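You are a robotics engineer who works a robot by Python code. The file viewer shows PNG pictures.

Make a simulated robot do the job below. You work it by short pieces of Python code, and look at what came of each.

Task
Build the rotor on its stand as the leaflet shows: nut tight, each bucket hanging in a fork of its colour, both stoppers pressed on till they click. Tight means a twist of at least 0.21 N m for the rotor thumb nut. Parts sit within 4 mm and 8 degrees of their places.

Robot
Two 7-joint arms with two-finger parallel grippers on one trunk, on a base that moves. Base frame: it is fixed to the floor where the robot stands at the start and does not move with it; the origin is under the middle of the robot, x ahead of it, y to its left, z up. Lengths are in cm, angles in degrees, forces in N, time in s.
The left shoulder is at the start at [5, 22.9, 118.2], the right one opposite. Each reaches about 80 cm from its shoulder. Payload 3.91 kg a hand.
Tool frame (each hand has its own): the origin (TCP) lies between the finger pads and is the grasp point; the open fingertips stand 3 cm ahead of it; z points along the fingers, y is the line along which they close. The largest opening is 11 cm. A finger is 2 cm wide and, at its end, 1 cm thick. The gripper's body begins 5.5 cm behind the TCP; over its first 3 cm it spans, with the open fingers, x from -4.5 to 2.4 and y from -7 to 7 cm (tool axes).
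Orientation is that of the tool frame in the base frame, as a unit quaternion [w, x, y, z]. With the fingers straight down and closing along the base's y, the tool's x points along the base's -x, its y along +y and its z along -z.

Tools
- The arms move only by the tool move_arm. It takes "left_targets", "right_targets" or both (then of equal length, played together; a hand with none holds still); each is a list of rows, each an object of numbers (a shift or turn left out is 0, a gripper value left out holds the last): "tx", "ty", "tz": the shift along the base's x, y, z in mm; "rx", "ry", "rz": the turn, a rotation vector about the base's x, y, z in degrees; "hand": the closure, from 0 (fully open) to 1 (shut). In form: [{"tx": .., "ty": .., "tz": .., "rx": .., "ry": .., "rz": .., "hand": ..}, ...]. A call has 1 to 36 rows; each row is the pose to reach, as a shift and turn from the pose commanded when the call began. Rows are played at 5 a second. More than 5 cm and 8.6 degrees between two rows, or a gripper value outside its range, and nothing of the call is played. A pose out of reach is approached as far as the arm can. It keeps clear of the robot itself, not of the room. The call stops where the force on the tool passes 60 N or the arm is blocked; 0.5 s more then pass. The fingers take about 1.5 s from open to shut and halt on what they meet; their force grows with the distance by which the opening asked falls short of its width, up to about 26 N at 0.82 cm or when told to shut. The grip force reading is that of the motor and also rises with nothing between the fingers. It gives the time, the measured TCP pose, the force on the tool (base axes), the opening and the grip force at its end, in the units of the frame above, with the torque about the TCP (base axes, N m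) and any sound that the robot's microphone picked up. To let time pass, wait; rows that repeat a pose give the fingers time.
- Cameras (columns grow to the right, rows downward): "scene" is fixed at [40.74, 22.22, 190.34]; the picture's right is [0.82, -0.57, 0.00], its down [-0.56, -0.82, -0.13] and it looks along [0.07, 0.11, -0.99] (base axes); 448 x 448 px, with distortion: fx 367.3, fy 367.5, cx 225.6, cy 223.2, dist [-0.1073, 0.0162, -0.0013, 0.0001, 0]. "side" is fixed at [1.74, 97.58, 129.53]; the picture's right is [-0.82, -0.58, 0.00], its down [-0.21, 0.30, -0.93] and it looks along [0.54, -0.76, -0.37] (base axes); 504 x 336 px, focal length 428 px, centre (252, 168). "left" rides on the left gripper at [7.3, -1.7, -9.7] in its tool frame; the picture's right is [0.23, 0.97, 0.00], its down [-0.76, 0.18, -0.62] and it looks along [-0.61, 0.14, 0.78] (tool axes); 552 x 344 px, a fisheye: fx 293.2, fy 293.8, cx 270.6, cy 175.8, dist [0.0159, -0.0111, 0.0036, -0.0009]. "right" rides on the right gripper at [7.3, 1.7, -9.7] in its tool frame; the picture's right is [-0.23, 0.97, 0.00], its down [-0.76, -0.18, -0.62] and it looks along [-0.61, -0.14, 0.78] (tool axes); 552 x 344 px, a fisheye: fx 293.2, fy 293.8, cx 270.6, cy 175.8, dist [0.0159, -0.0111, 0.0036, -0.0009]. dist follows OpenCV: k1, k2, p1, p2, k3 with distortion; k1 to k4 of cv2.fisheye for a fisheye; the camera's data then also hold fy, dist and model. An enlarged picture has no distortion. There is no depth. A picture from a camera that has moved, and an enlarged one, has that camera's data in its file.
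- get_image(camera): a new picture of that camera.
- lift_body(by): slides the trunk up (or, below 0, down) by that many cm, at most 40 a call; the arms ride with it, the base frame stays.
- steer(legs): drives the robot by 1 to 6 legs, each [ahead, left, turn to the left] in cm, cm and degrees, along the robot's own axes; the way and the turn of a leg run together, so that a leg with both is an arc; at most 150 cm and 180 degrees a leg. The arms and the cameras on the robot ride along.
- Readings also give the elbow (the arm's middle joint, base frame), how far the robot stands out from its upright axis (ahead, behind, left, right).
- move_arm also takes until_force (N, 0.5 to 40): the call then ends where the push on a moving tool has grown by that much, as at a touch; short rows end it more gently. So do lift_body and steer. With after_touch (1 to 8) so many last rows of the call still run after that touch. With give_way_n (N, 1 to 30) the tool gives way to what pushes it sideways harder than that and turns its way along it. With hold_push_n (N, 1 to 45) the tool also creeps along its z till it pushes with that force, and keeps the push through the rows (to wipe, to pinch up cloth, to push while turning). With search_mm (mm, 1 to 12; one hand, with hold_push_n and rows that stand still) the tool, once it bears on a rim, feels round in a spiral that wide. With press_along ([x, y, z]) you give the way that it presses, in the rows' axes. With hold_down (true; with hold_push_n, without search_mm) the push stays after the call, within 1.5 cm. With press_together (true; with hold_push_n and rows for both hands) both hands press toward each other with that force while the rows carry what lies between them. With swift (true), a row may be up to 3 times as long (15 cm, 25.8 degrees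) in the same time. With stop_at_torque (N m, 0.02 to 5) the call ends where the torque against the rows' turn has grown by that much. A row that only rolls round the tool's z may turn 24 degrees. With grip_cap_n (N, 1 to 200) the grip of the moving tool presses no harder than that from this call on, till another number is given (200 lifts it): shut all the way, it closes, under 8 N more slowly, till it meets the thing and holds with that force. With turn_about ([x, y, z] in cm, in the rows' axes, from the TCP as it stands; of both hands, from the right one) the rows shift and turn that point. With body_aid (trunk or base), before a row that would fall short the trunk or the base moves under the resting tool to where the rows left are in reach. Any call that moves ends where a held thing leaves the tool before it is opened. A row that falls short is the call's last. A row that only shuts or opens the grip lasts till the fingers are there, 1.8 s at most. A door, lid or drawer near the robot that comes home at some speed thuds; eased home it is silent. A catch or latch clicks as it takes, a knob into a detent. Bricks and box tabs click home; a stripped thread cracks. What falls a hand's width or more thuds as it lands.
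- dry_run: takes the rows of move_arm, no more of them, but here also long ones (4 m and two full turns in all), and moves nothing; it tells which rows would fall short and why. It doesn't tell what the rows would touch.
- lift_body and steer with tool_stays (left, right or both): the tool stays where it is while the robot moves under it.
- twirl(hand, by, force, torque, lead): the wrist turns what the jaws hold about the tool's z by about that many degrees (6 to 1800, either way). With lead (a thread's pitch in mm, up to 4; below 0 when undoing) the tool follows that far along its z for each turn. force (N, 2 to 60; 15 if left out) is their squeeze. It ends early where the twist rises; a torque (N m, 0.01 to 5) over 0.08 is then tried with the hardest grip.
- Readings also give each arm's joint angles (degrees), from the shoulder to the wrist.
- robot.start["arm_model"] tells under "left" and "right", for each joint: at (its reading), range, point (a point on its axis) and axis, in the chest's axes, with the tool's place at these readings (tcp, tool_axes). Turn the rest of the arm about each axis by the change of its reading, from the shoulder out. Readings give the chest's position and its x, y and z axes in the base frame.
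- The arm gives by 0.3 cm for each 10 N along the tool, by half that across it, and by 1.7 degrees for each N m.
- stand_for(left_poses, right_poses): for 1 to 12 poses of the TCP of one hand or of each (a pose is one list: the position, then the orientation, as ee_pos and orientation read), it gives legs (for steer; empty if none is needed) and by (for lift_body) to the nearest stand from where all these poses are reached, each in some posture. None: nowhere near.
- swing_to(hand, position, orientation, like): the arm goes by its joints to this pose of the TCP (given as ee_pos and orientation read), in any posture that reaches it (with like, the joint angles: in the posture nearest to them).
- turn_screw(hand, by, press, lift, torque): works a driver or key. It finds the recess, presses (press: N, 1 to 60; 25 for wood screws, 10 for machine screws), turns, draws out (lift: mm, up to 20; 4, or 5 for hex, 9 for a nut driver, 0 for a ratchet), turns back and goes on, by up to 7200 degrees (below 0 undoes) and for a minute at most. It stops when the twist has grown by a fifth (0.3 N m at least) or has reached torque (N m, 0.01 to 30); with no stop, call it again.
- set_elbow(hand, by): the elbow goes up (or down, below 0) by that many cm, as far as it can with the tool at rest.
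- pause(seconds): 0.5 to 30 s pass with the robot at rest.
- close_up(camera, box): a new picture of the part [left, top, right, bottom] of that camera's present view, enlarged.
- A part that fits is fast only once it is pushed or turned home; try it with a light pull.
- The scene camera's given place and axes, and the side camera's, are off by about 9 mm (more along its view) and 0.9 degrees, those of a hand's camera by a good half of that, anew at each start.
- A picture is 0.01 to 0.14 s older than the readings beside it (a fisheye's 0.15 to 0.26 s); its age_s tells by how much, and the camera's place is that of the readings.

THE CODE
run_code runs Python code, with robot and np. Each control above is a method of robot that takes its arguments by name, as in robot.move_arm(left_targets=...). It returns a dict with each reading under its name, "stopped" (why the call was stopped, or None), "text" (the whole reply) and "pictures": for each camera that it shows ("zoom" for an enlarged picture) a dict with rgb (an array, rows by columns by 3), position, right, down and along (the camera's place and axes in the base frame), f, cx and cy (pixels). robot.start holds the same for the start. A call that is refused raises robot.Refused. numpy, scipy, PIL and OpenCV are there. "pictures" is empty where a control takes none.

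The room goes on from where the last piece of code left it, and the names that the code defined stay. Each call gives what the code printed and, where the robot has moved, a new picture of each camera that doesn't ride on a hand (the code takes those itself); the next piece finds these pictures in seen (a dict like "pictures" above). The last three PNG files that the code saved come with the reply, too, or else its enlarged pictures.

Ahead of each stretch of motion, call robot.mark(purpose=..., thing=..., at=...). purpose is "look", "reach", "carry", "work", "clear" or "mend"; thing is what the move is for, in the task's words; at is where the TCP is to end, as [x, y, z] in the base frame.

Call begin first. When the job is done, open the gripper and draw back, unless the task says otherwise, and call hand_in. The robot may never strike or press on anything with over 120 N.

Request:
begin()

```text
The code runs in /workdir/runs/start0.
time_s: 0.0
left_ee_pos: [30.8, 28.07, 113.07]
left_orientation: [-0.001, 0.001, 1.0, 0.0]
left_force: [0.5, -0.1, 1.0]
left_torque: [0.01, 0.01, 0.0]
left_grip_width: 10.99
left_finger_force: 0.0
left_joint angles: [-11.6, 118.6, 32.1, 129.3, -56.9, 85.6, -131.0]
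left_elbow: [9.83, 49.63, 133.26]
right_ee_pos: [41.29, -4.92, 112.58]
right_orientation: [0.0, 0.0, 1.0, 0.001]
right_force: [-0.3, -0.6, 0.2]
right_torque: [0.02, 0.02, 0.0]
right_grip_width: 11.0
right_finger_force: 0.1
right_joint angles: [100.3, 22.8, -78.0, 99.1, -77.8, 104.0, -101.2]
right_elbow: [33.76, -33.15, 123.65]
trunk travel left (down, up): [-40.2, 10.1]
robot x, y, heading: [-0.21, -0.12, -0.2]
stands out: [45.9, 29.5, 56.9, 39.2]
chest position: [-0.1, -0.03, 118.19]
chest axes: [[1.0, 0.0, 0.0], [0.0, 1.0, 0.0], [0.0, 0.0, 1.0]]
at 0 s; pictures: scene, side
```

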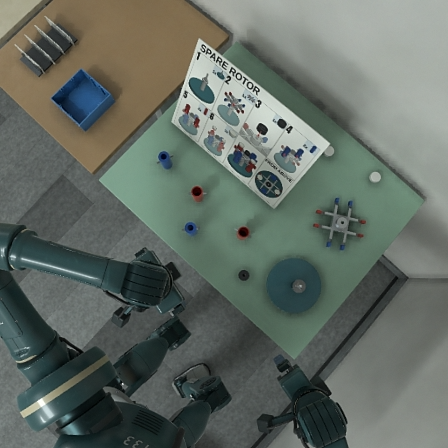

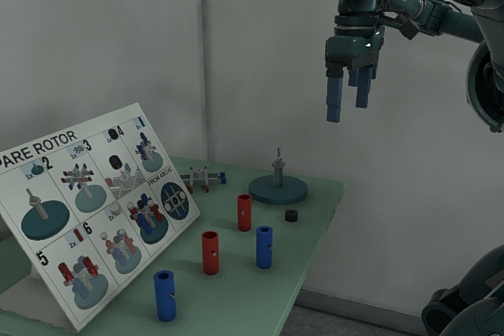

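```python
from PIL import Image
import cv2
print(robot.start.keys())
def save(p,name):
    Image.fromarray(p['rgb']).save(name)
def zoom(cam,box,name=None):
    r=robot.close_up(camera=cam,box=box); p=r['pictures']['zoom']
    if name: save(p,name)
    return p
z1=zoom('scene',[165,30,335,215],'a.png')
z2=zoom('side',[0,100,210,336],'b.png')
print(z1['rgb'].shape, {k:v for k,v in z1.items() if k!='rgb'})
print(robot.start['arm_model'])
```

```text
dict_keys(['stopped', 'text', 'time_s', 'left_ee_pos', 'left_orientation', 'left_force', 'left_torque', 'left_grip_width', 'left_finger_force', 'left_joint angles', 'left_elbow', 'right_ee_pos', 'right_orientation', 'right_force', 'right_torque', 'right_grip_width', 'right_finger_force', 'right_joint angles', 'right_elbow', 'trunk travel left (down, up)', 'robot x, y, heading', 'stands out', 'chest position', 'chest axes', 'pictures', 'arm_model'])
(448, 448, 3) {'position': array([ 40.74,  22.22, 190.34]), 'right': array([ 0.8246, -0.5658,  0.    ]), 'down': array([-0.5608, -0.8174, -0.1319]), 'along': array([ 0.0746,  0.1088, -0.9913]), 'f': 855.7, 'cx': 164.3, 'cy': 467.1, 'age_s': 0.021}
{'left': {'at': [-11.63, 118.62, 32.11, 129.31, -56.88, 85.65, -130.99], 'range': [[-66.0, 170.0], [-23.0, 147.0], [-147.0, 147.0], [2.0, 144.0], [-164.0, 164.0], [-115.0, 115.0], [-172.0, 172.0]], 'point': [[5.0, 16.46, 0.0], [5.0, 22.9, 0.0], [5.9, 31.06, 4.36], [9.84, 49.6, 15.12], [17.43, 43.41, 15.48], [30.77, 28.05, 13.93], [30.76, 28.04, 8.43]], 'axis': [[0.0, -1.0, 0.0], [0.9795, 0.0, -0.2016], [-0.0966, -0.8778, -0.4692], [0.3707, 0.4058, -0.8354], [-0.6535, 0.7531, 0.0758], [0.7552, 0.6554, -0.0006], [0.0004, 0.0004, 1.0]], 'slides': [False, False, False, False, False, False, False], 'tcp': [30.76, 28.04, -5.07], 'tool_axes': [[-1.0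, 0.0006, 0.0004], [0.0006, 1.0, -0.0004], [-0.0004, -0.0004, -1.0]]}, 'right': {'at': [100.33, 22.79, -78.05, 99.06, -77.77, 104.01, -101.21], 'range': [[-66.0, 170.0], [-23.0, 147.0], [-147.0, 147.0], [2.0, 144.0], [-164.0, 164.0], [-115.0, 115.0], [-172.0, 172.0]], 'point': [[5.0, -16.46, 0.0], [5.0, -22.9, 0.0], [13.44, -26.5, 1.54], [33.79, -33.1, 5.67], [37.5, -24.45, 8.4], [41.35, -5.03, 13.34], [41.35, -5.03, 7.84]], 'axis': [[0.0, -1.0, 0.0], [0.1792, 0.0, -0.9838], [0.907, -0.3873, 0.1652], [-0.2543, -0.1909, 0.9481], [0.1887, 0.9517, 0.2422], [-0.9809, 0.1946, -0.0004], [0.0005, 0.0001, -1.0]], 'slides': [False, False, False, False, False, False, False], 'tcp': [41.36, -5.03, -5.66], 'tool_axes': [[-1.0, 0.0003, -0.0005], [0.0003, 1.0, 0.0001], [0.0005, 0.0001, -1.0]]}}
at 0 s; pictures: a.png, b.png
```

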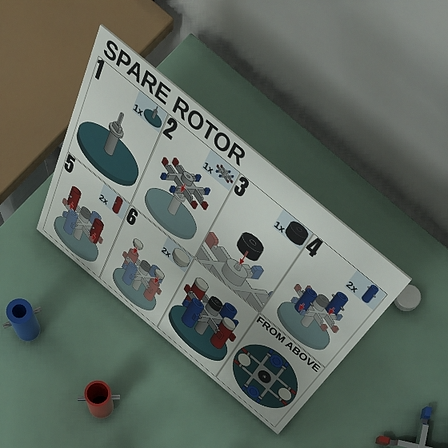

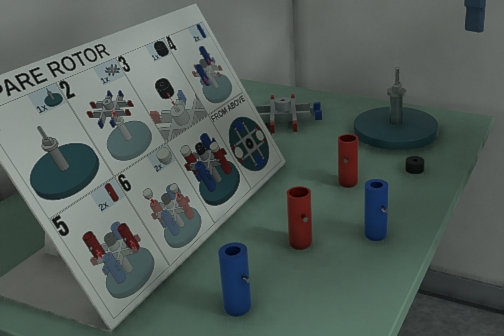

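```python
def unit(v): v=np.array(v,float); return v/np.linalg.norm(v)
def ray(p,u,v):
    if 'dist' in p and p.get('dist') is not None:
        K=np.array([[p['f'],0,p['cx']],[0,p.get('fy',p['f']),p['cy']],[0,0,1.]])
        pt=np.array([[[u,v]]],float)
        if 'fish' in str(p.get('model')):
            x,y=cv2.fisheye.undistortPoints(pt,K,np.array(p['dist'],float))[0,0]
        else:
            x,y=cv2.undistortPoints(pt,K,np.array(p['dist'],float))[0,0]
    else:
        x=(u-p['cx'])/p['f']; y=(v-p['cy'])/p['f']
    return unit(np.array(p['right'])*x+np.array(p['down'])*y+np.array(p['along']))
def onz(p,u,v,z):
    d=ray(p,u,v); o=np.array(p['position']); return o+d*(z-o[2])/d[2]
def proj(p,X):
    X=np.atleast_2d(np.array(X,float))-np.array(p['position'])
    c=np.stack([X@np.array(p['right']),X@np.array(p['down']),X@np.array(p['along'])],1)
    if 'dist' in p and p.get('dist') is not None:
        K=np.array([[p['f'],0,p['cx']],[0,p.get('fy',p['f']),p['cy']],[0,0,1.]])
        if 'fish' in str(p.get('model')):
            return cv2.fisheye.projectPoints(c[None],np.zeros(3),np.zeros(3),K,np.array(p['dist'],float))[0][0]
        return cv2.projectPoints(c,np.zeros(3),np.zeros(3),K,np.array(p['dist'],float))[0][:,0]
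    return np.stack([c[:,0]/c[:,2]*p['f']+p['cx'],c[:,1]/c[:,2]*p['f']+p['cy']],1)
def tri(obs):
    A=np.zeros((3,3));b=np.zeros(3)
    for p,u,v in obs:
        d=ray(p,u,v);M=np.eye(3)-np.outer(d,d);A+=M;b+=M@np.array(p['position'])
    X=np.linalg.solve(A,b)
    res=[np.linalg.norm(np.cross(X-np.array(p['position']),ray(p,u,v))) for p,u,v in obs]
    return X,res
S0=robot.start['pictures']['scene']; D0=robot.start['pictures']['side']
print({k:v for k,v in S0.items() if k!='rgb'})
cs=[(101,25),(411,280),(279,434),(37,230)]
TR,_=tri([(z1,411,280),(z2,196,5)]);print(TR,_)
BR,_=tri([(z1,279,434),(z2,286,163)]);print(BR,_)
BL,_=tri([(z1,37,230),(z2,110,329)]);print(BL,_)
n=unit(np.cross(TR-BR,BL-BR))
def onplane(p,u,v): d=ray(p,u,v);o=np.array(p['position']);return o+d*((BR-o)@n)/(d@n)
C=[onplane(z1,*c) for c in cs]
W,H=1800,1250
out=np.zeros((H,W,3),np.float32);wt=np.zeros((H,W),np.float32)
for x0 in [165,215,265]:
  for y0 in [30,80,130,150]:
    p=zoom('scene',[x0,y0,x0+72,y0+72])
    q=proj(p,C).astype(np.float32)
    Hm=cv2.getPerspectiveTransform(q,np.float32([[0,0],[W,0],[W,H],[0,H]]))
    out+=cv2.warpPerspective(p['rgb'].astype(np.float32),Hm,(W,H),flags=cv2.INTER_CUBIC)
    wt+=cv2.warpPerspective(np.ones(p['rgb'].shape[:2],np.float32),Hm,(W,H),flags=cv2.INTER_CUBIC)
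leaf=np.clip(out/np.maximum(wt,1e-3)[...,None]*1.2,0,255).astype(np.uint8)
Image.fromarray(leaf).save('a.png')
```

```text
{'position': array([ 40.74,  22.22, 190.34]), 'right': array([ 0.8246, -0.5658,  0.    ]), 'down': array([-0.5608, -0.8174, -0.1319]), 'along': array([ 0.0746,  0.1088, -0.9913]), 'f': 367.3, 'cx': 225.6, 'cy': 223.2, 'fy': 367.5, 'dist': array([-1.073e-01,  1.620e-02, -1.300e-03,  1.000e-04,  0.000e+00]), 'model': 'radial', 'age_s': 0.021}
[ 78.73864409  33.33019153 107.19319452] [np.float64(0.5140517760305405), np.float64(0.5140517760305668)]
[64.04354383 29.69525501 81.52966375] [np.float64(0.5849276251903814), np.float64(0.5849276251903611)]
[53.30441594 70.26268466 81.99342936] [np.float64(0.5454780604374806), np.float64(0.5454780604374568)]
at 0 s; pictures: a.png
```

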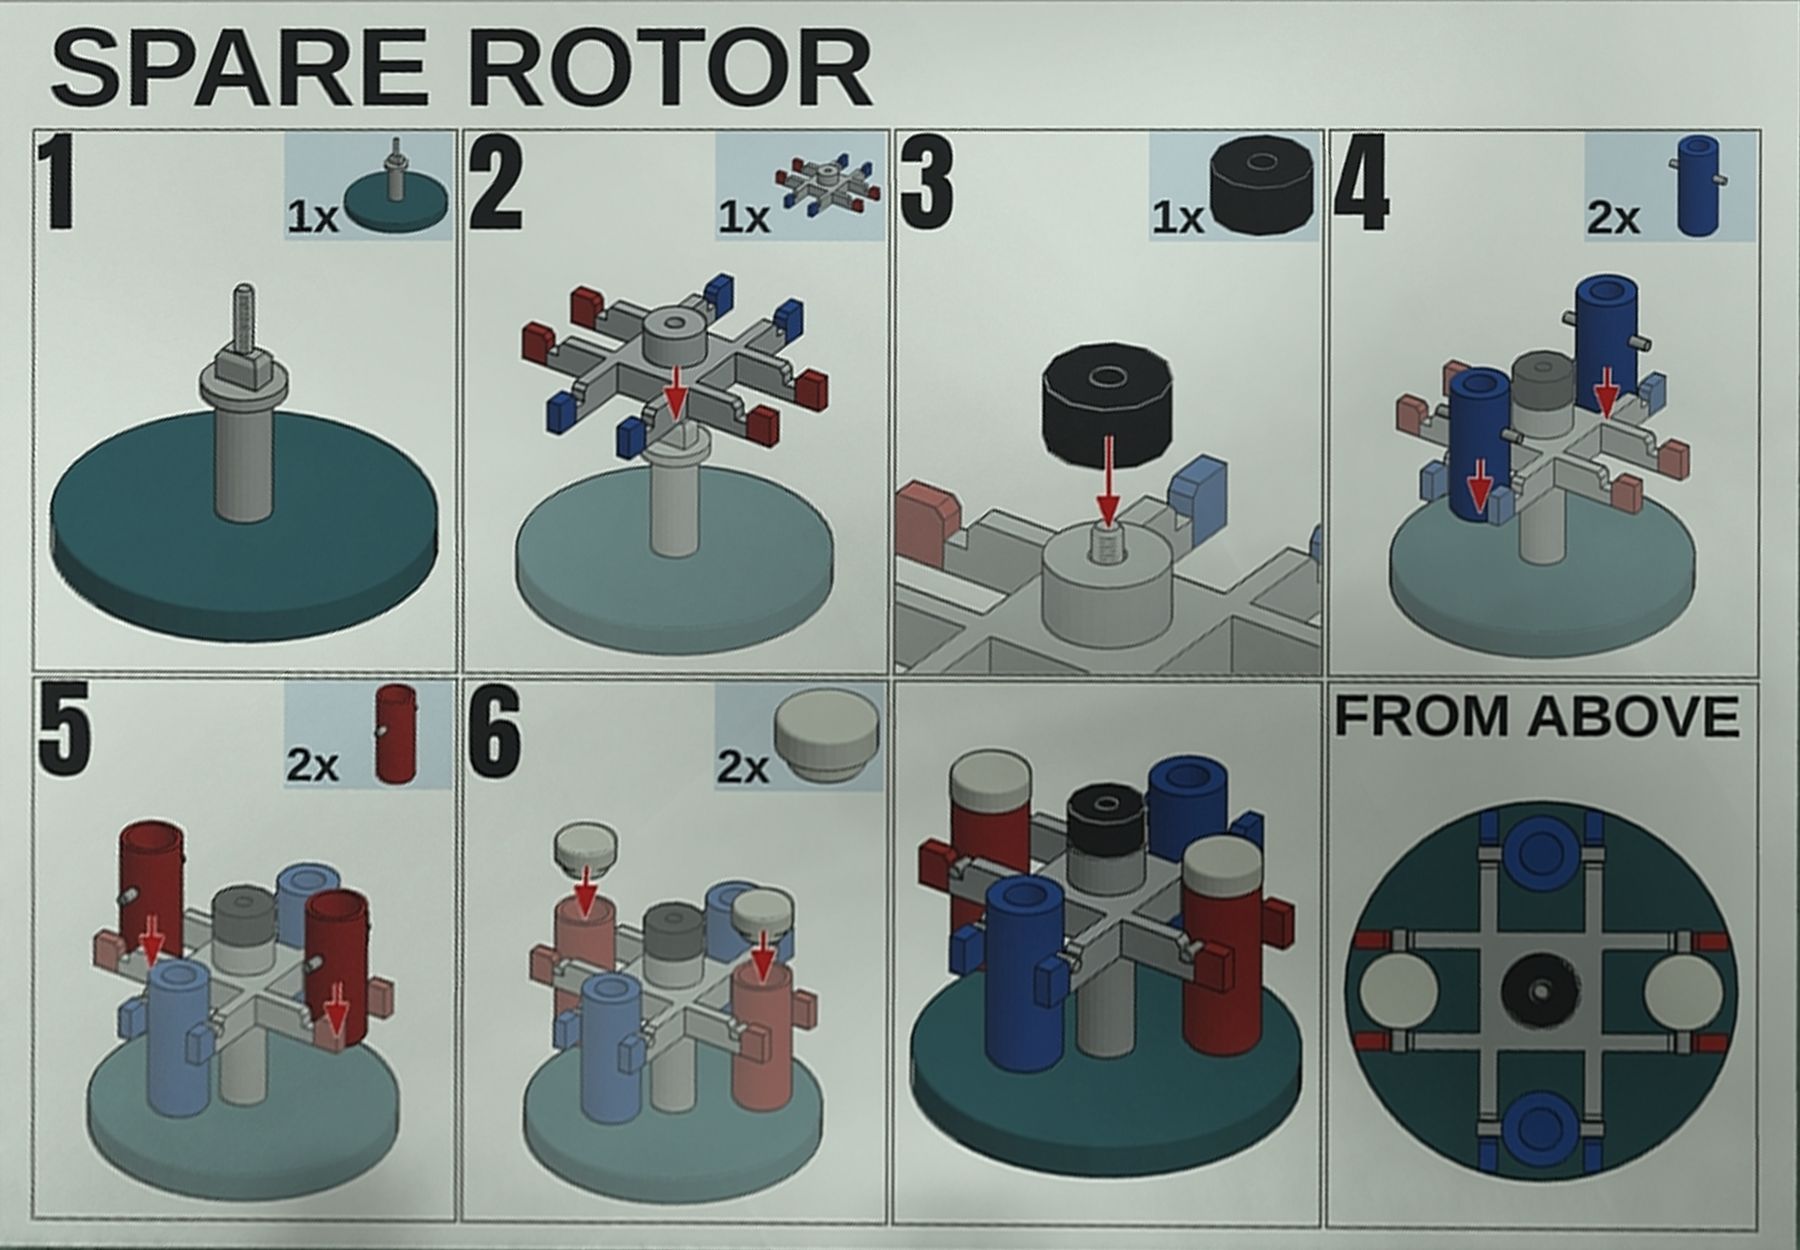

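```python
def montage(ps,name,cols=3,sc=1.0,gain=1.3):
    ims=[np.clip(p['rgb'].astype(float)*gain,0,255).astype(np.uint8) if isinstance(p,dict) else p for p in ps]
    ims=[cv2.resize(i,None,fx=sc,fy=sc,interpolation=cv2.INTER_CUBIC) for i in ims]
    h=max(i.shape[0] for i in ims);w=max(i.shape[1] for i in ims)
    rows=(len(ims)+cols-1)//cols
    M=np.zeros((rows*h,cols*w,3),np.uint8)
    for k,i in enumerate(ims): M[k//cols*h:k//cols*h+i.shape[0],k%cols*w:k%cols*w+i.shape[1]]=i
    Image.fromarray(M).save(name)
def zs(u,v,s=37): return zoom('scene',[u-s,v-s,u+s,v+s])
def zd(u,v,s=28): return zoom('side',[u-1.5*s,v-s,u+1.5*s,v+s])
s_st=zs(295,285); s_ro=zs(340,223); s_nr=zs(243,254); s_b=zs(194,210); s_b1=zs(165,160); s_sp=zs(352,165)
montage([s_st,s_ro,s_nr,s_b,s_b1,s_sp],'a.png',sc=1.3)
d_st=zd(279,175,32); d_ro=zd(205,178); d_nr=zd(268,214); d_b=zd(238,250); d_b1=zd(165,295,32); d_k=zd(279,160,15)
montage([d_st,d_ro,d_nr,d_b,d_b1,d_k],'b.png',sc=1.3,gain=1.8)
Image.fromarray(cv2.resize(leaf[240:660,30:900],None,fx=2,fy=2,interpolation=cv2.INTER_CUBIC)).save('c.png')
```

```text
at 0 s; pictures: a.png, b.png, c.png
```

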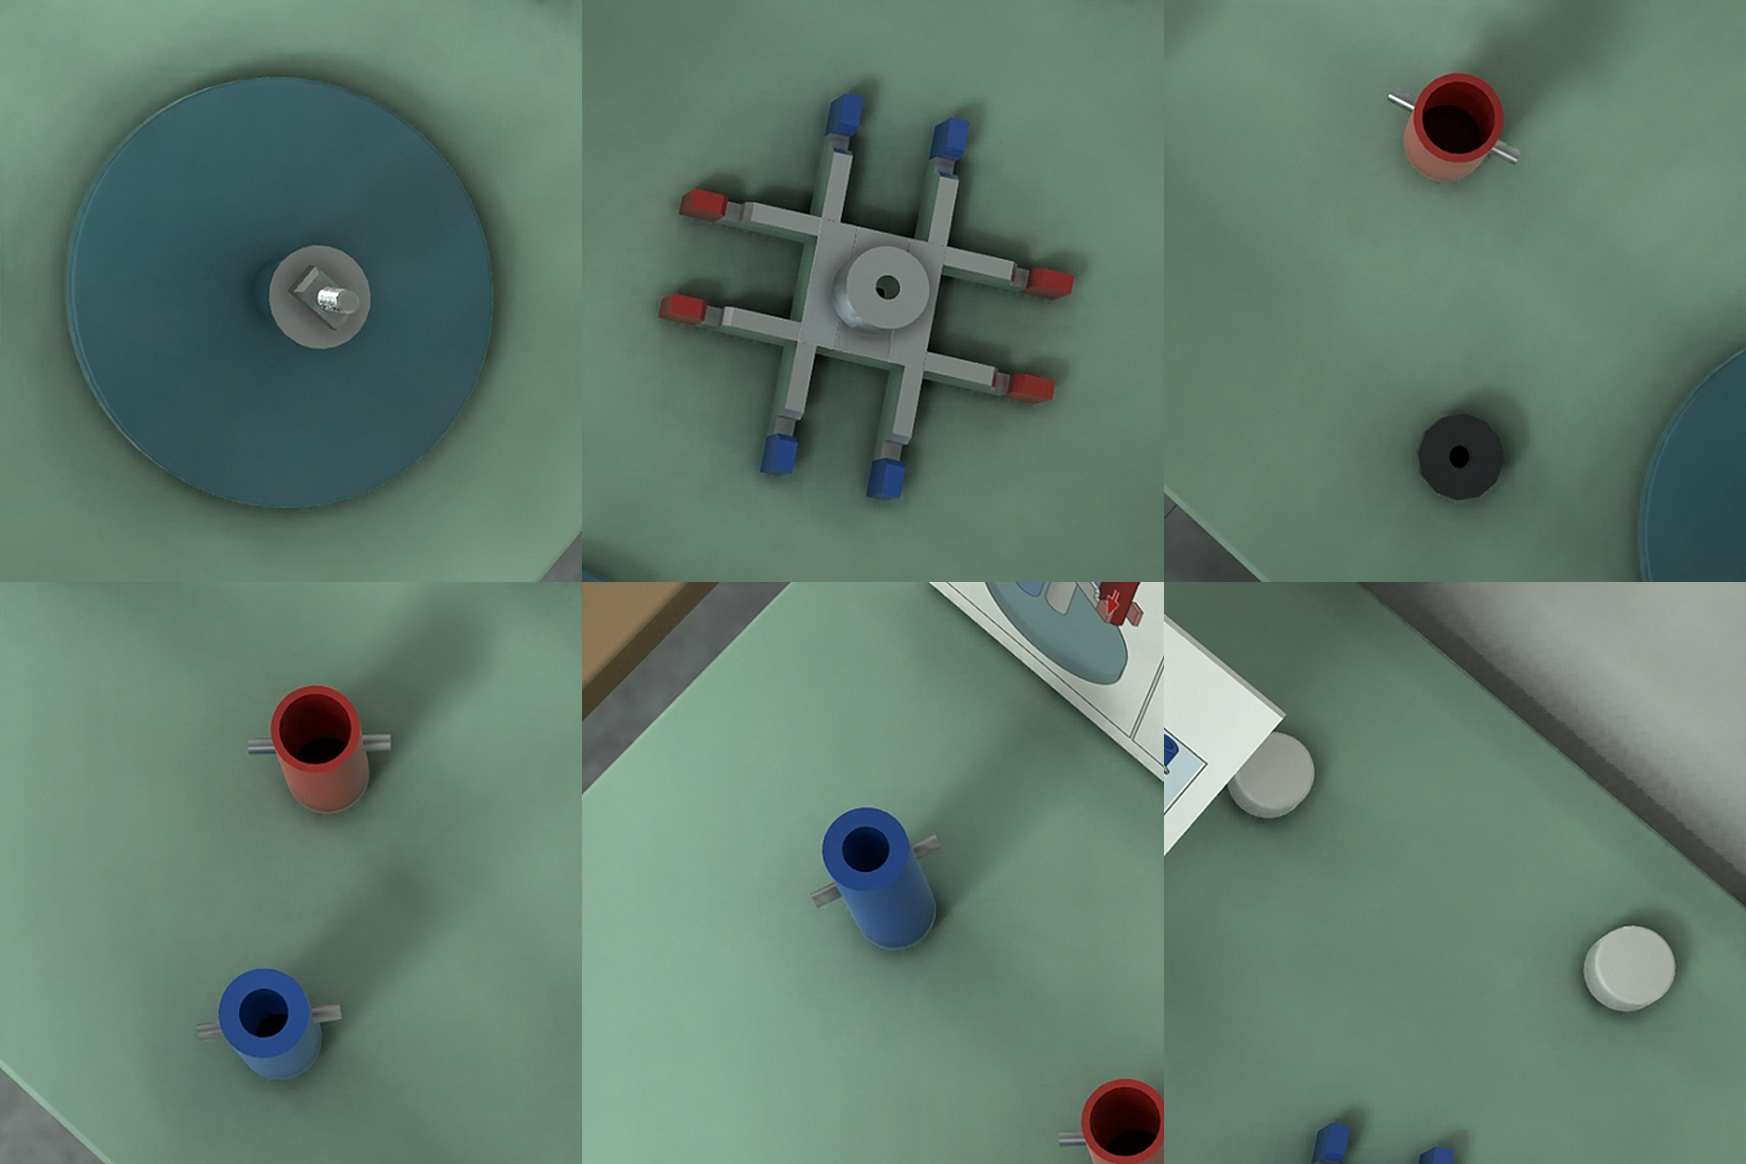

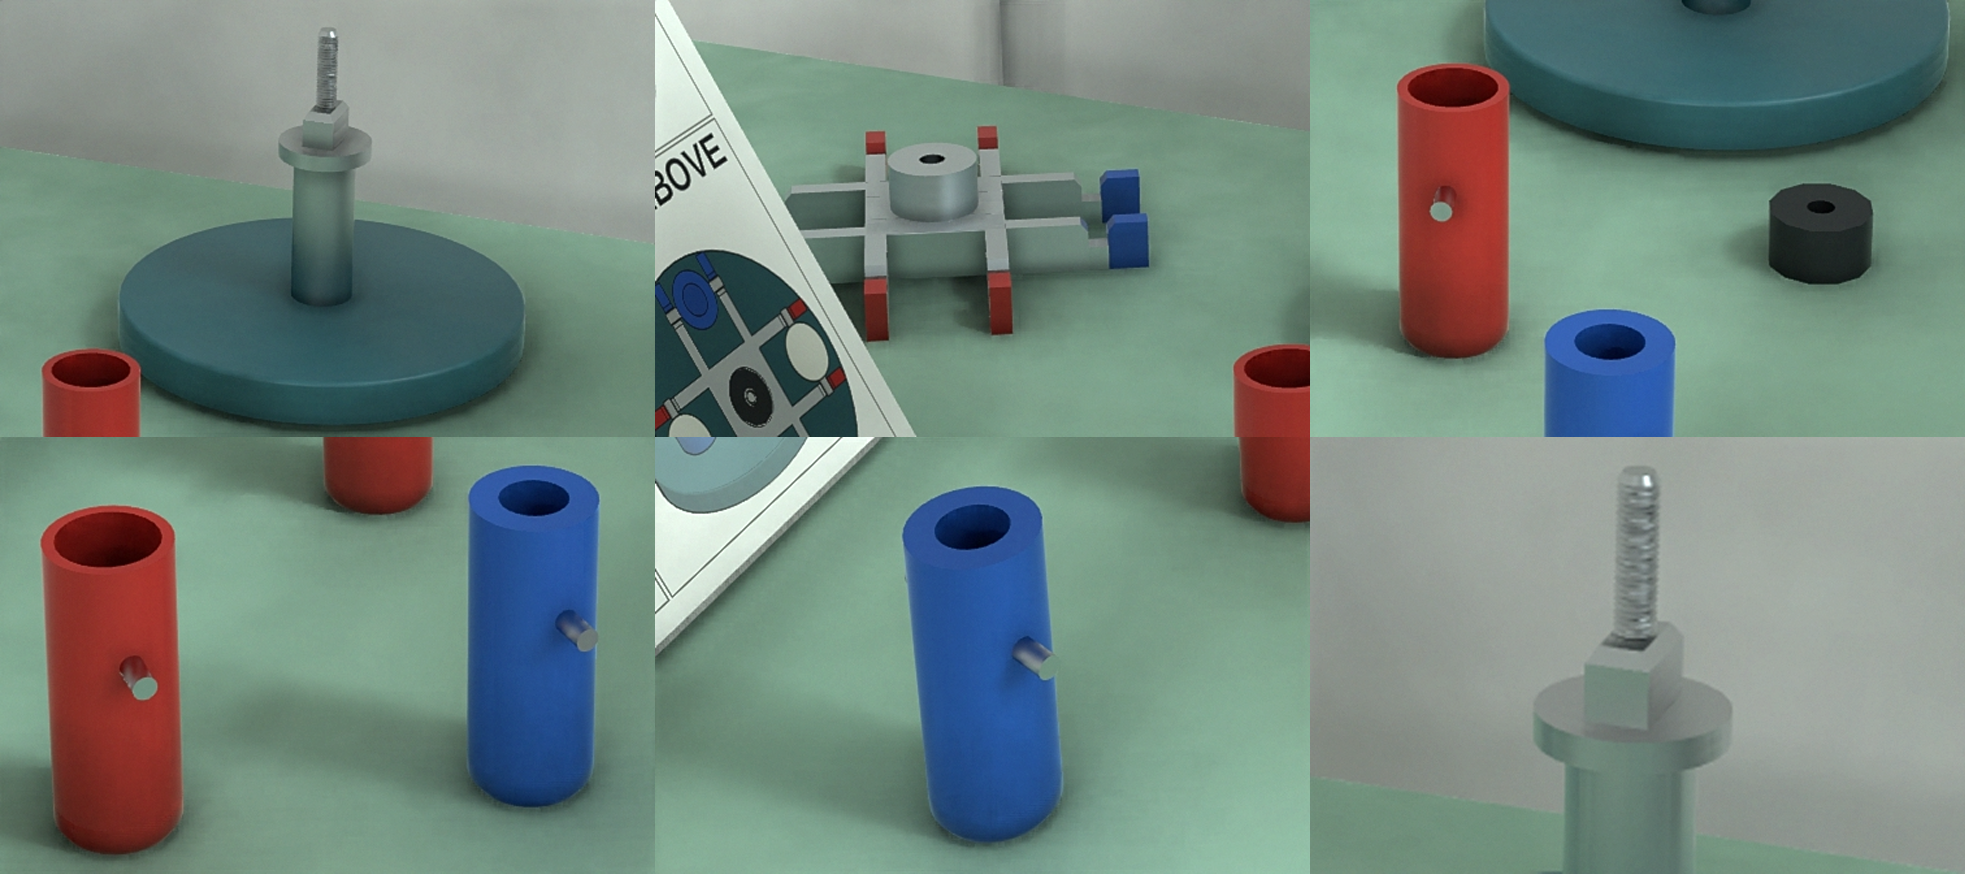

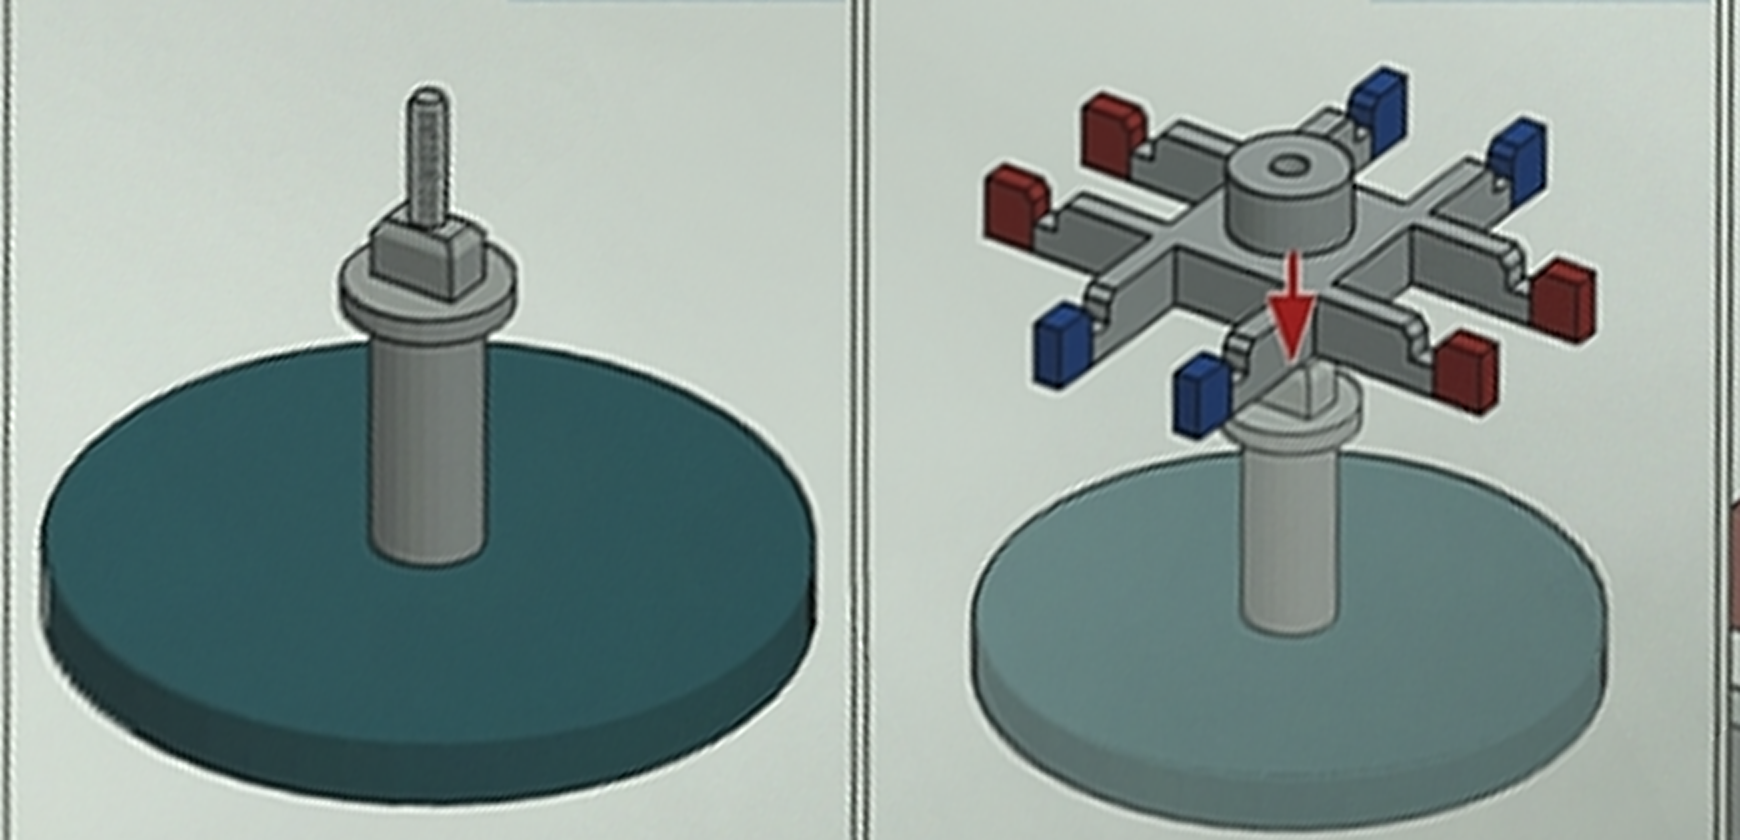

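```python
def ms(p,k,u,v): # montage coords -> picture
    h,w=p['rgb'].shape[:2]; W=round(w*1.3);Hh=round(h*1.3)
    return (p,(u-k%3*W+.5)/1.3-.5,(v-k//3*Hh+.5)/1.3-.5)
feat={
'stud':[ms(s_st,0,347,301),ms(d_k,5,1639,470)],
'hub':[ms(s_ro,1,887.5,287),ms(d_ro,1,932,158.5)],
'nut':[ms(s_nr,2,1460,456.5),ms(d_nr,2,1821,207)],
'red1':[ms(s_nr,2,1458.5,117),ms(d_nr,2,1453,87)],
'red2':[ms(s_b,3,315.5,728.5),ms(d_b,3,108,539)],
'blue1':[ms(s_b,3,263.5,1012.5),ms(d_b,3,534,497.5)],
'blue2':[ms(s_b1,4,865.5,849),ms(d_b1,4,972.5,527)],
}
for k,o in feat.items(): print(k,*[np.round(a,2) for a in tri(o)])
L0=robot.get_image(camera='left')['pictures']['left'];R0=robot.get_image(camera='right')['pictures']['right']
print({k:v for k,v in R0.items() if k!='rgb'})
montage([L0,R0],'a.png',cols=2,sc=1.6)
d_g=zd(350,85,45);s_g=zs(305,400,48);s_gl=zs(148,295,48)
montage([d_g,s_g,s_gl],'b.png',sc=1.3,gain=1.8)
```

```text
stud [55.67  8.04 94.24] [0.69 0.69]
hub [77.54 15.04 85.01] [0.73 0.73]
nut [45.19 18.84 83.17] [0.74 0.74]
red1 [51.62 28.84 89.22] [0.64 0.64]
red2 [47.26 45.65 89.2 ] [0.57 0.57]
blue1 [40.11 38.15 89.21] [0.64 0.64]
blue2 [44.97 59.55 89.27] [0.48 0.48]
{'position': array([ 33.95,  -3.46, 122.06]), 'right': array([2.264e-01, 9.740e-01, 6.000e-04]), 'down': array([ 0.7621, -0.1776,  0.6226]), 'along': array([ 0.6065, -0.1406, -0.7825]), 'f': 293.2, 'cx': 270.6, 'cy': 175.8, 'fy': 293.8, 'dist': array([ 0.0159, -0.0111,  0.0036, -0.0009]), 'model': 'fisheye', 'age_s': 0.211}
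at 0 s; pictures: a.png, b.png
```

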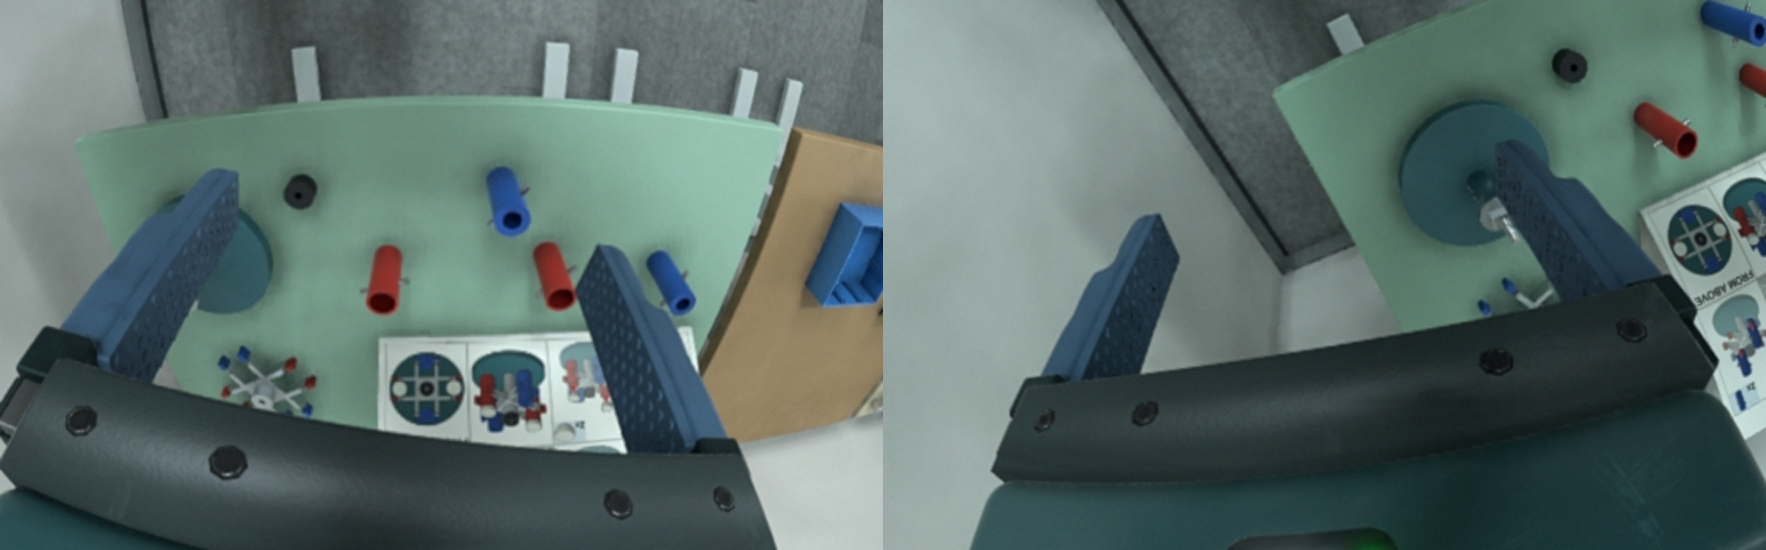

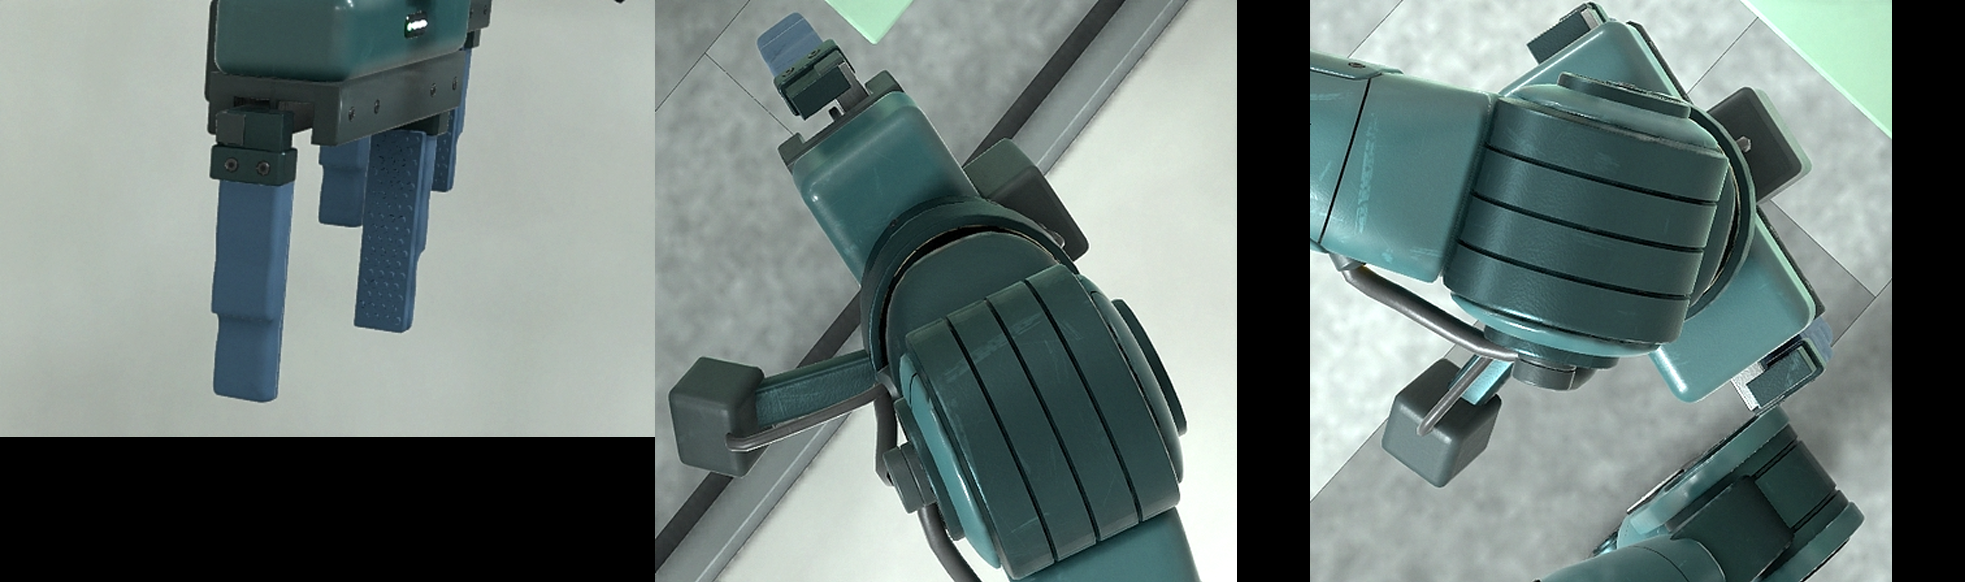

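```python
np.set_printoptions(precision=2,suppress=True,linewidth=150)
for nm,(u,v,z) in dict(tFR=(295,358,81.4),tFL=(99,180,81.4),tBR=(425,200,81.4),tBL=(237,41,81.4),wc=(408,278,0),w2=(257,448,0)).items(): print(nm,onz(S0,u,v,z))
print('st1',onz(*ms(s_sp,5,1275,771),83),'st2',onz(*ms(s_sp,5,1635,965),83))
print('leaf',np.array(C))
q=[0,0,1,0]
for nm,P in dict(stand=[55.7,8,100],rotor=[77.5,15,86],st1=[87,35,84.5],st2=[95,19,84.5],b2=[45,59.6,90]).items():
    for h in ['left','right']:
        r=robot.stand_for(**{h+'_poses':[P+q]}); print(nm,h,r['text'][:200])
a=zoom('scene',[0,200,248,448]);b=zoom('side',[300,130,504,336]);c=zoom('scene',[200,100,448,448])
montage([a,b,c],'a.png',sc=1.3,gain=1.8)
```

```text
tFR [43.21 -9.83 81.4 ]
tFL [24.33 67.32 81.4 ]
tBR [104.31   4.97  81.4 ]
tBL [86.23 81.9  81.4 ]
wc [117.92 -35.48   0.  ]
w2 [  3.45 -60.06   0.  ]
st1 [87.66 34.48 83.  ] st2 [94.77 19.8  83.  ]
leaf [[ 67.96  73.64 107.49]
 [ 78.53  33.03 106.72]
 [ 63.7   29.39  80.84]
 [ 52.99  70.08  81.39]]
stand left legs: [[7.5, 0.0, 0.0]]
by: 0.0
stand right legs: [[7.5, 7.5, 0.0]]
by: 0.0
rotor left legs: [[15.0, 0.0, 0.0], [0.0, 0.0, -30.0]]
by: 0.0
rotor right legs: [[22.5, 22.5, 0.0], [0.0, 0.0, 15.0]]
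by: 0.0
st1 left legs: [[15.0, 22.5, 0.0], [0.0, 0.0, -60.0]]
by: -10.0
st1 right legs: [[15.0, 22.5, 0.0], [0.0, 0.0, 90.0]]
by: -10.0
st2 left legs: [[15.0, 7.5, 0.0], [0.0, 0.0, -60.0]]
by: -10.0
st2 right legs: [[15.0, 22.5, 0.0], [0.0, 0.0, 60.0]]
by: -10.0
b2 left legs: [[7.5, 7.5, 0.0]]
by: 0.0
b2 right legs: [[7.5, 37.5, 0.0], [0.0, 0.0, 30.0]]
by: 0.0
at 0 s; pictures: scene, side, a.png
```

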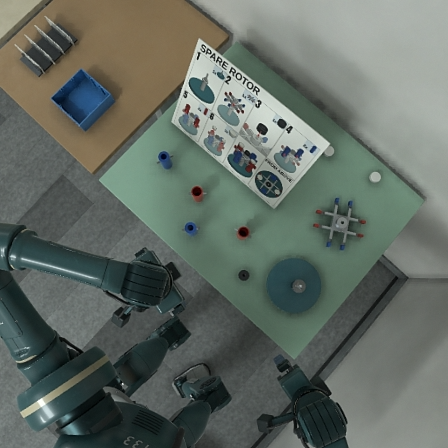

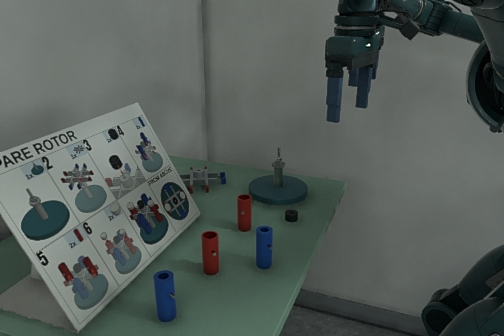

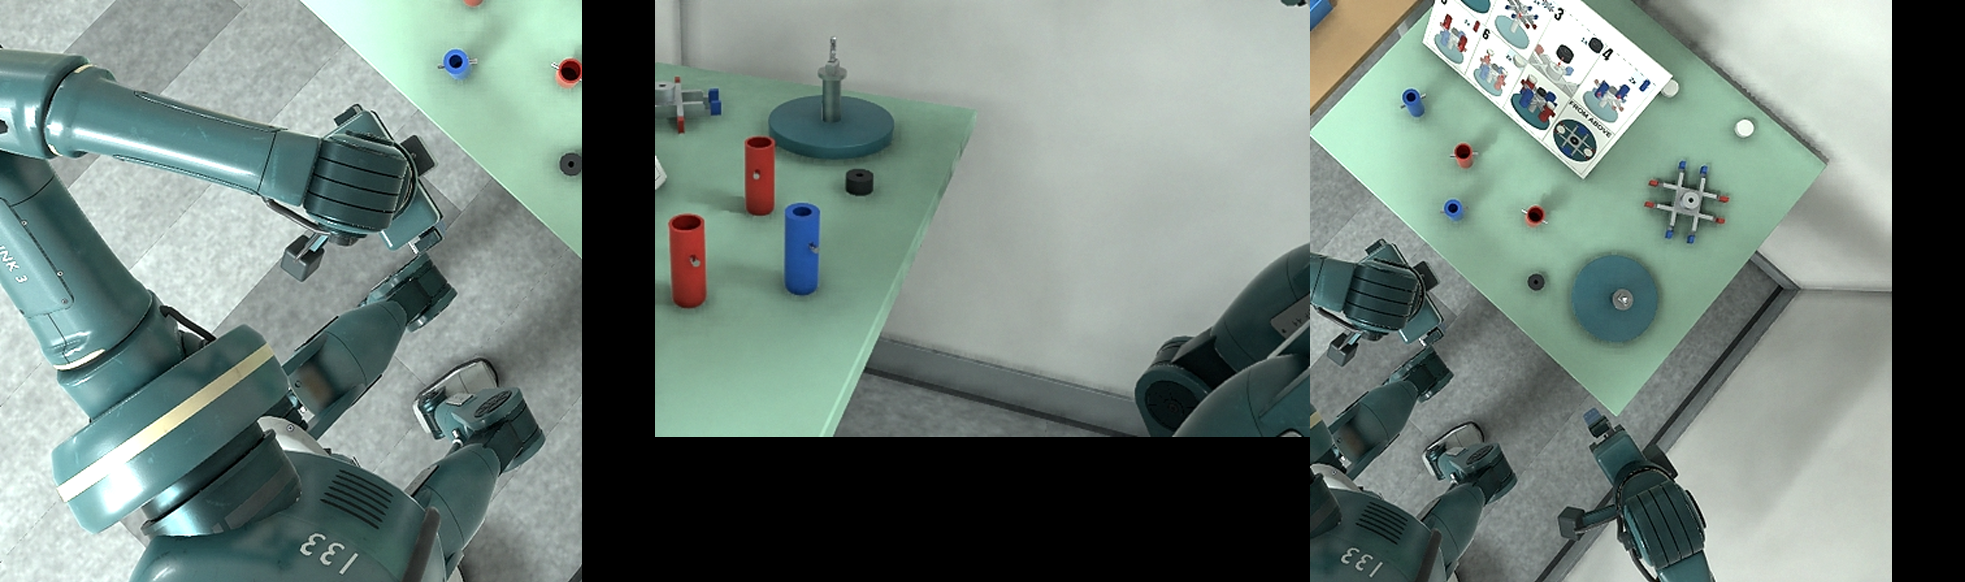

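```python
print({k:v for k,v in L0.items() if k!='rgb'})
r=robot.get_image(camera='left');print(r.keys());print(r['text'])
th=np.radians(13.7);XT=np.array([np.cos(th),np.sin(th),0]);YT=np.array([-np.sin(th),np.cos(th),0])
def tt(P): P=np.array(P);return np.array([P@XT,P@YT,P[2]])
for u,v in [(304,47),(557,43),(627,50)]: print(tt(onz(L0,u/1.6,v/1.6,3)))
print(tt(onz(R0,(1340-883)/1.6,17/1.6,3)))
def zh(cam,P,s=29,full=None):
    full=full or robot.get_image(camera=cam)['pictures'][cam]
    u,v=proj(full,P)[0]; h,w=full['rgb'].shape[:2]; a=w/h
    u=min(max(u,a*s),w-a*s);v=min(max(v,s),h-s)
    return zoom(cam,[float(u-a*s),float(v-s),float(u+a*s),float(v+s)])
PT={k:tri(o)[0] for k,o in feat.items()}
ps=[zh('left',PT[k],full=L0) for k in ['nut','red1','red2','blue1','blue2','hub']]+[zh('right',PT[k],full=R0) for k in ['nut','red1','stud']]
montage(ps,'a.png')
print({k:v for k,v in ps[0].items() if k!='rgb'})
```

```text
{'position': array([ 23.41,  26.25, 122.73]), 'right': array([-0.23,  0.97, -0.  ]), 'down': array([0.76, 0.18, 0.62]), 'along': array([ 0.61,  0.14, -0.78]), 'f': 293.2, 'cx': 270.6, 'cy': 175.8, 'fy': 293.8, 'dist': array([ 0.02, -0.01,  0.  , -0.  ]), 'model': 'fisheye', 'age_s': 0.213}
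dict_keys(['stopped', 'text', 'taken', 'pictures'])
taken
[ 48.54 -12.95   3.  ]
[48.33 50.87  3.  ]
[48.37 70.08  3.  ]
[ 46.73 -12.18   3.  ]
{'position': array([ 23.41,  26.25, 122.73]), 'right': array([-0.23,  0.97, -0.  ]), 'down': array([0.76, 0.18, 0.62]), 'along': array([ 0.61,  0.14, -0.78]), 'f': 1536.7, 'cx': 724.8, 'cy': 622.9, 'age_s': 0.213}
at 0 s; pictures: a.png
```

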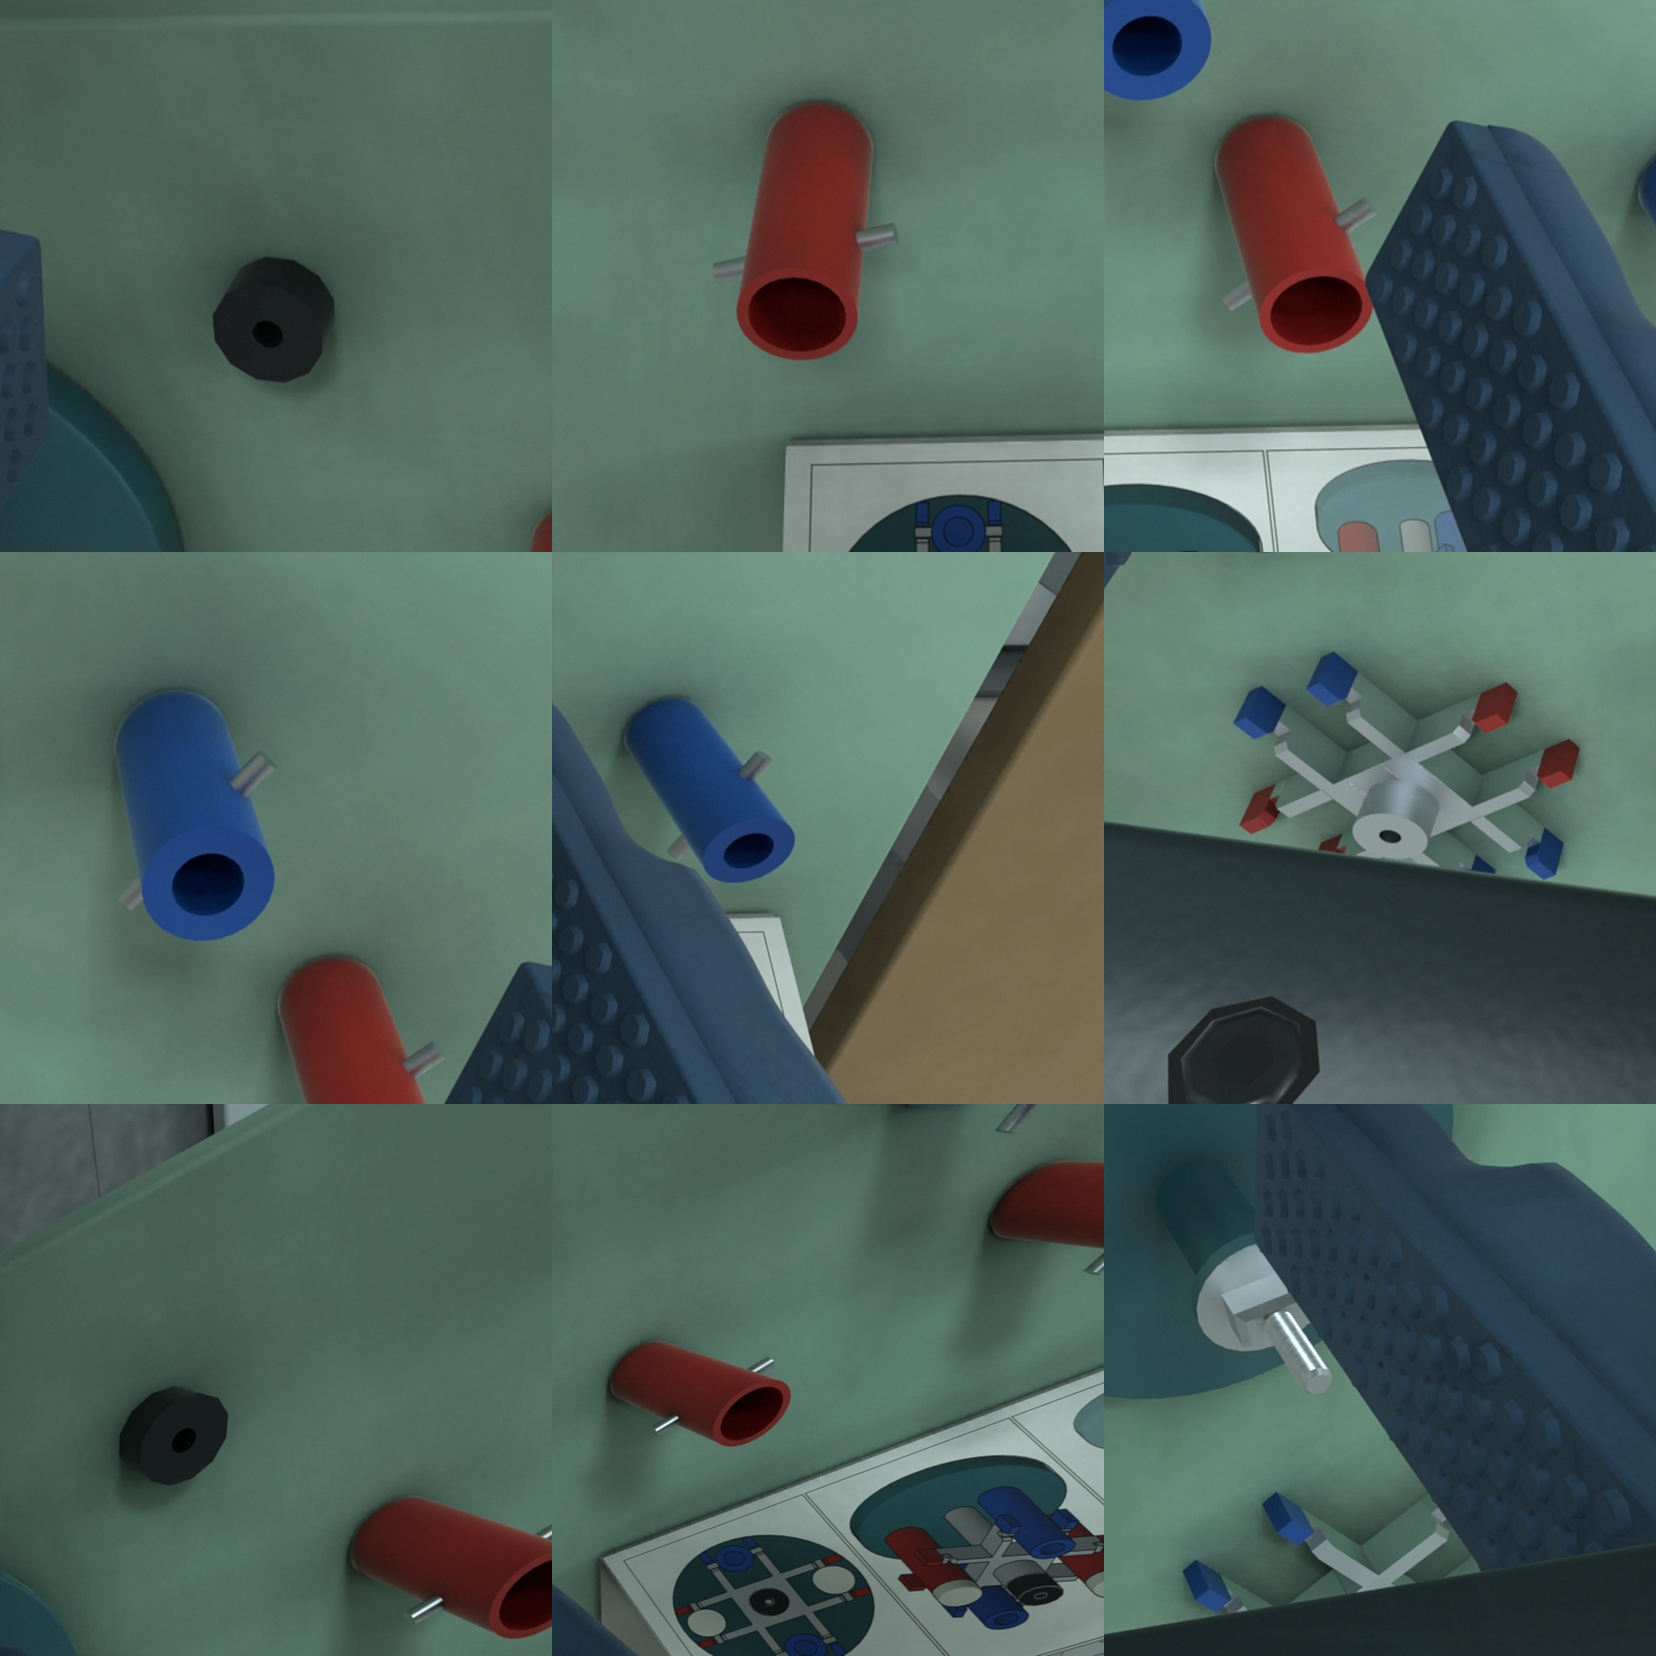

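```python
from scipy.spatial.transform import Rotation as Rot
from scipy.optimize import least_squares
def qR(q): return Rot.from_quat([q[1],q[2],q[3],q[0]]).as_matrix()
def Rq(R): q=Rot.from_matrix(R).as_quat(); return [float(q[3]),float(q[0]),float(q[1]),float(q[2])]
ST=robot.start
def T2W(h,X,st=None):
    st=st or ST
    return np.array(st[h+'_ee_pos'])+np.array(X,float)@qR(st[h+'_orientation']).T
H0=dict(zip(['Lnut','Lred1','Lred2','Lblue1','Lblue2','Lhub','Rnut','Rred1','Rstud'],ps))
def zh(cam,P,s=46,full=None):
    full=full or robot.get_image(camera=cam)['pictures'][cam]
    u,v=proj(full,P)[0]; h,w=full['rgb'].shape[:2]
    u=min(max(u,s),w-s);v=min(max(v,s),h-s)
    return zoom(cam,[float(u-s),float(v-s),float(u+s),float(v+s)])
def over(p,pts,col=(255,255,0),gain=1.5,r=1):
    im=np.clip(p['rgb'].astype(float)*gain,0,255).astype(np.uint8).copy()
    for u,v in proj(p,pts):
        if abs(u)<5000 and abs(v)<5000: cv2.circle(im,(int(round(u*16)),int(round(v*16))),int(r*16),col,-1,cv2.LINE_AA,4)
    return im
FT={}
ims=[]
for h,F in [('left',L0),('right',R0)]:
    for s in (-1,1):
        p=zh(h,T2W(h,[0,5.5*s,1.0]),60,F);FT[h,s]=p
        ims.append(over(p,T2W(h,[[x,5.5*s,z] for x in(-1,1) for z in (3,2,1,0,-1,-2)])))
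montage(ims,'a.png',cols=2,sc=1.6,gain=1.2)
im=over(d_g,np.vstack([T2W(h,[[x,y,3] for x in(-1,1) for y in (-6.5,-5.5,5.5,6.5)]) for h in('left','right')]))
im2=over(s_g,np.vstack([T2W(h,[[x,y,3] for x in(-1,1) for y in (5.5,6.5)]) for h in('right',)]))
montage([im,im2],'b.png',cols=2,sc=2,gain=1.2)
```

```text
at 0 s; pictures: a.png
```

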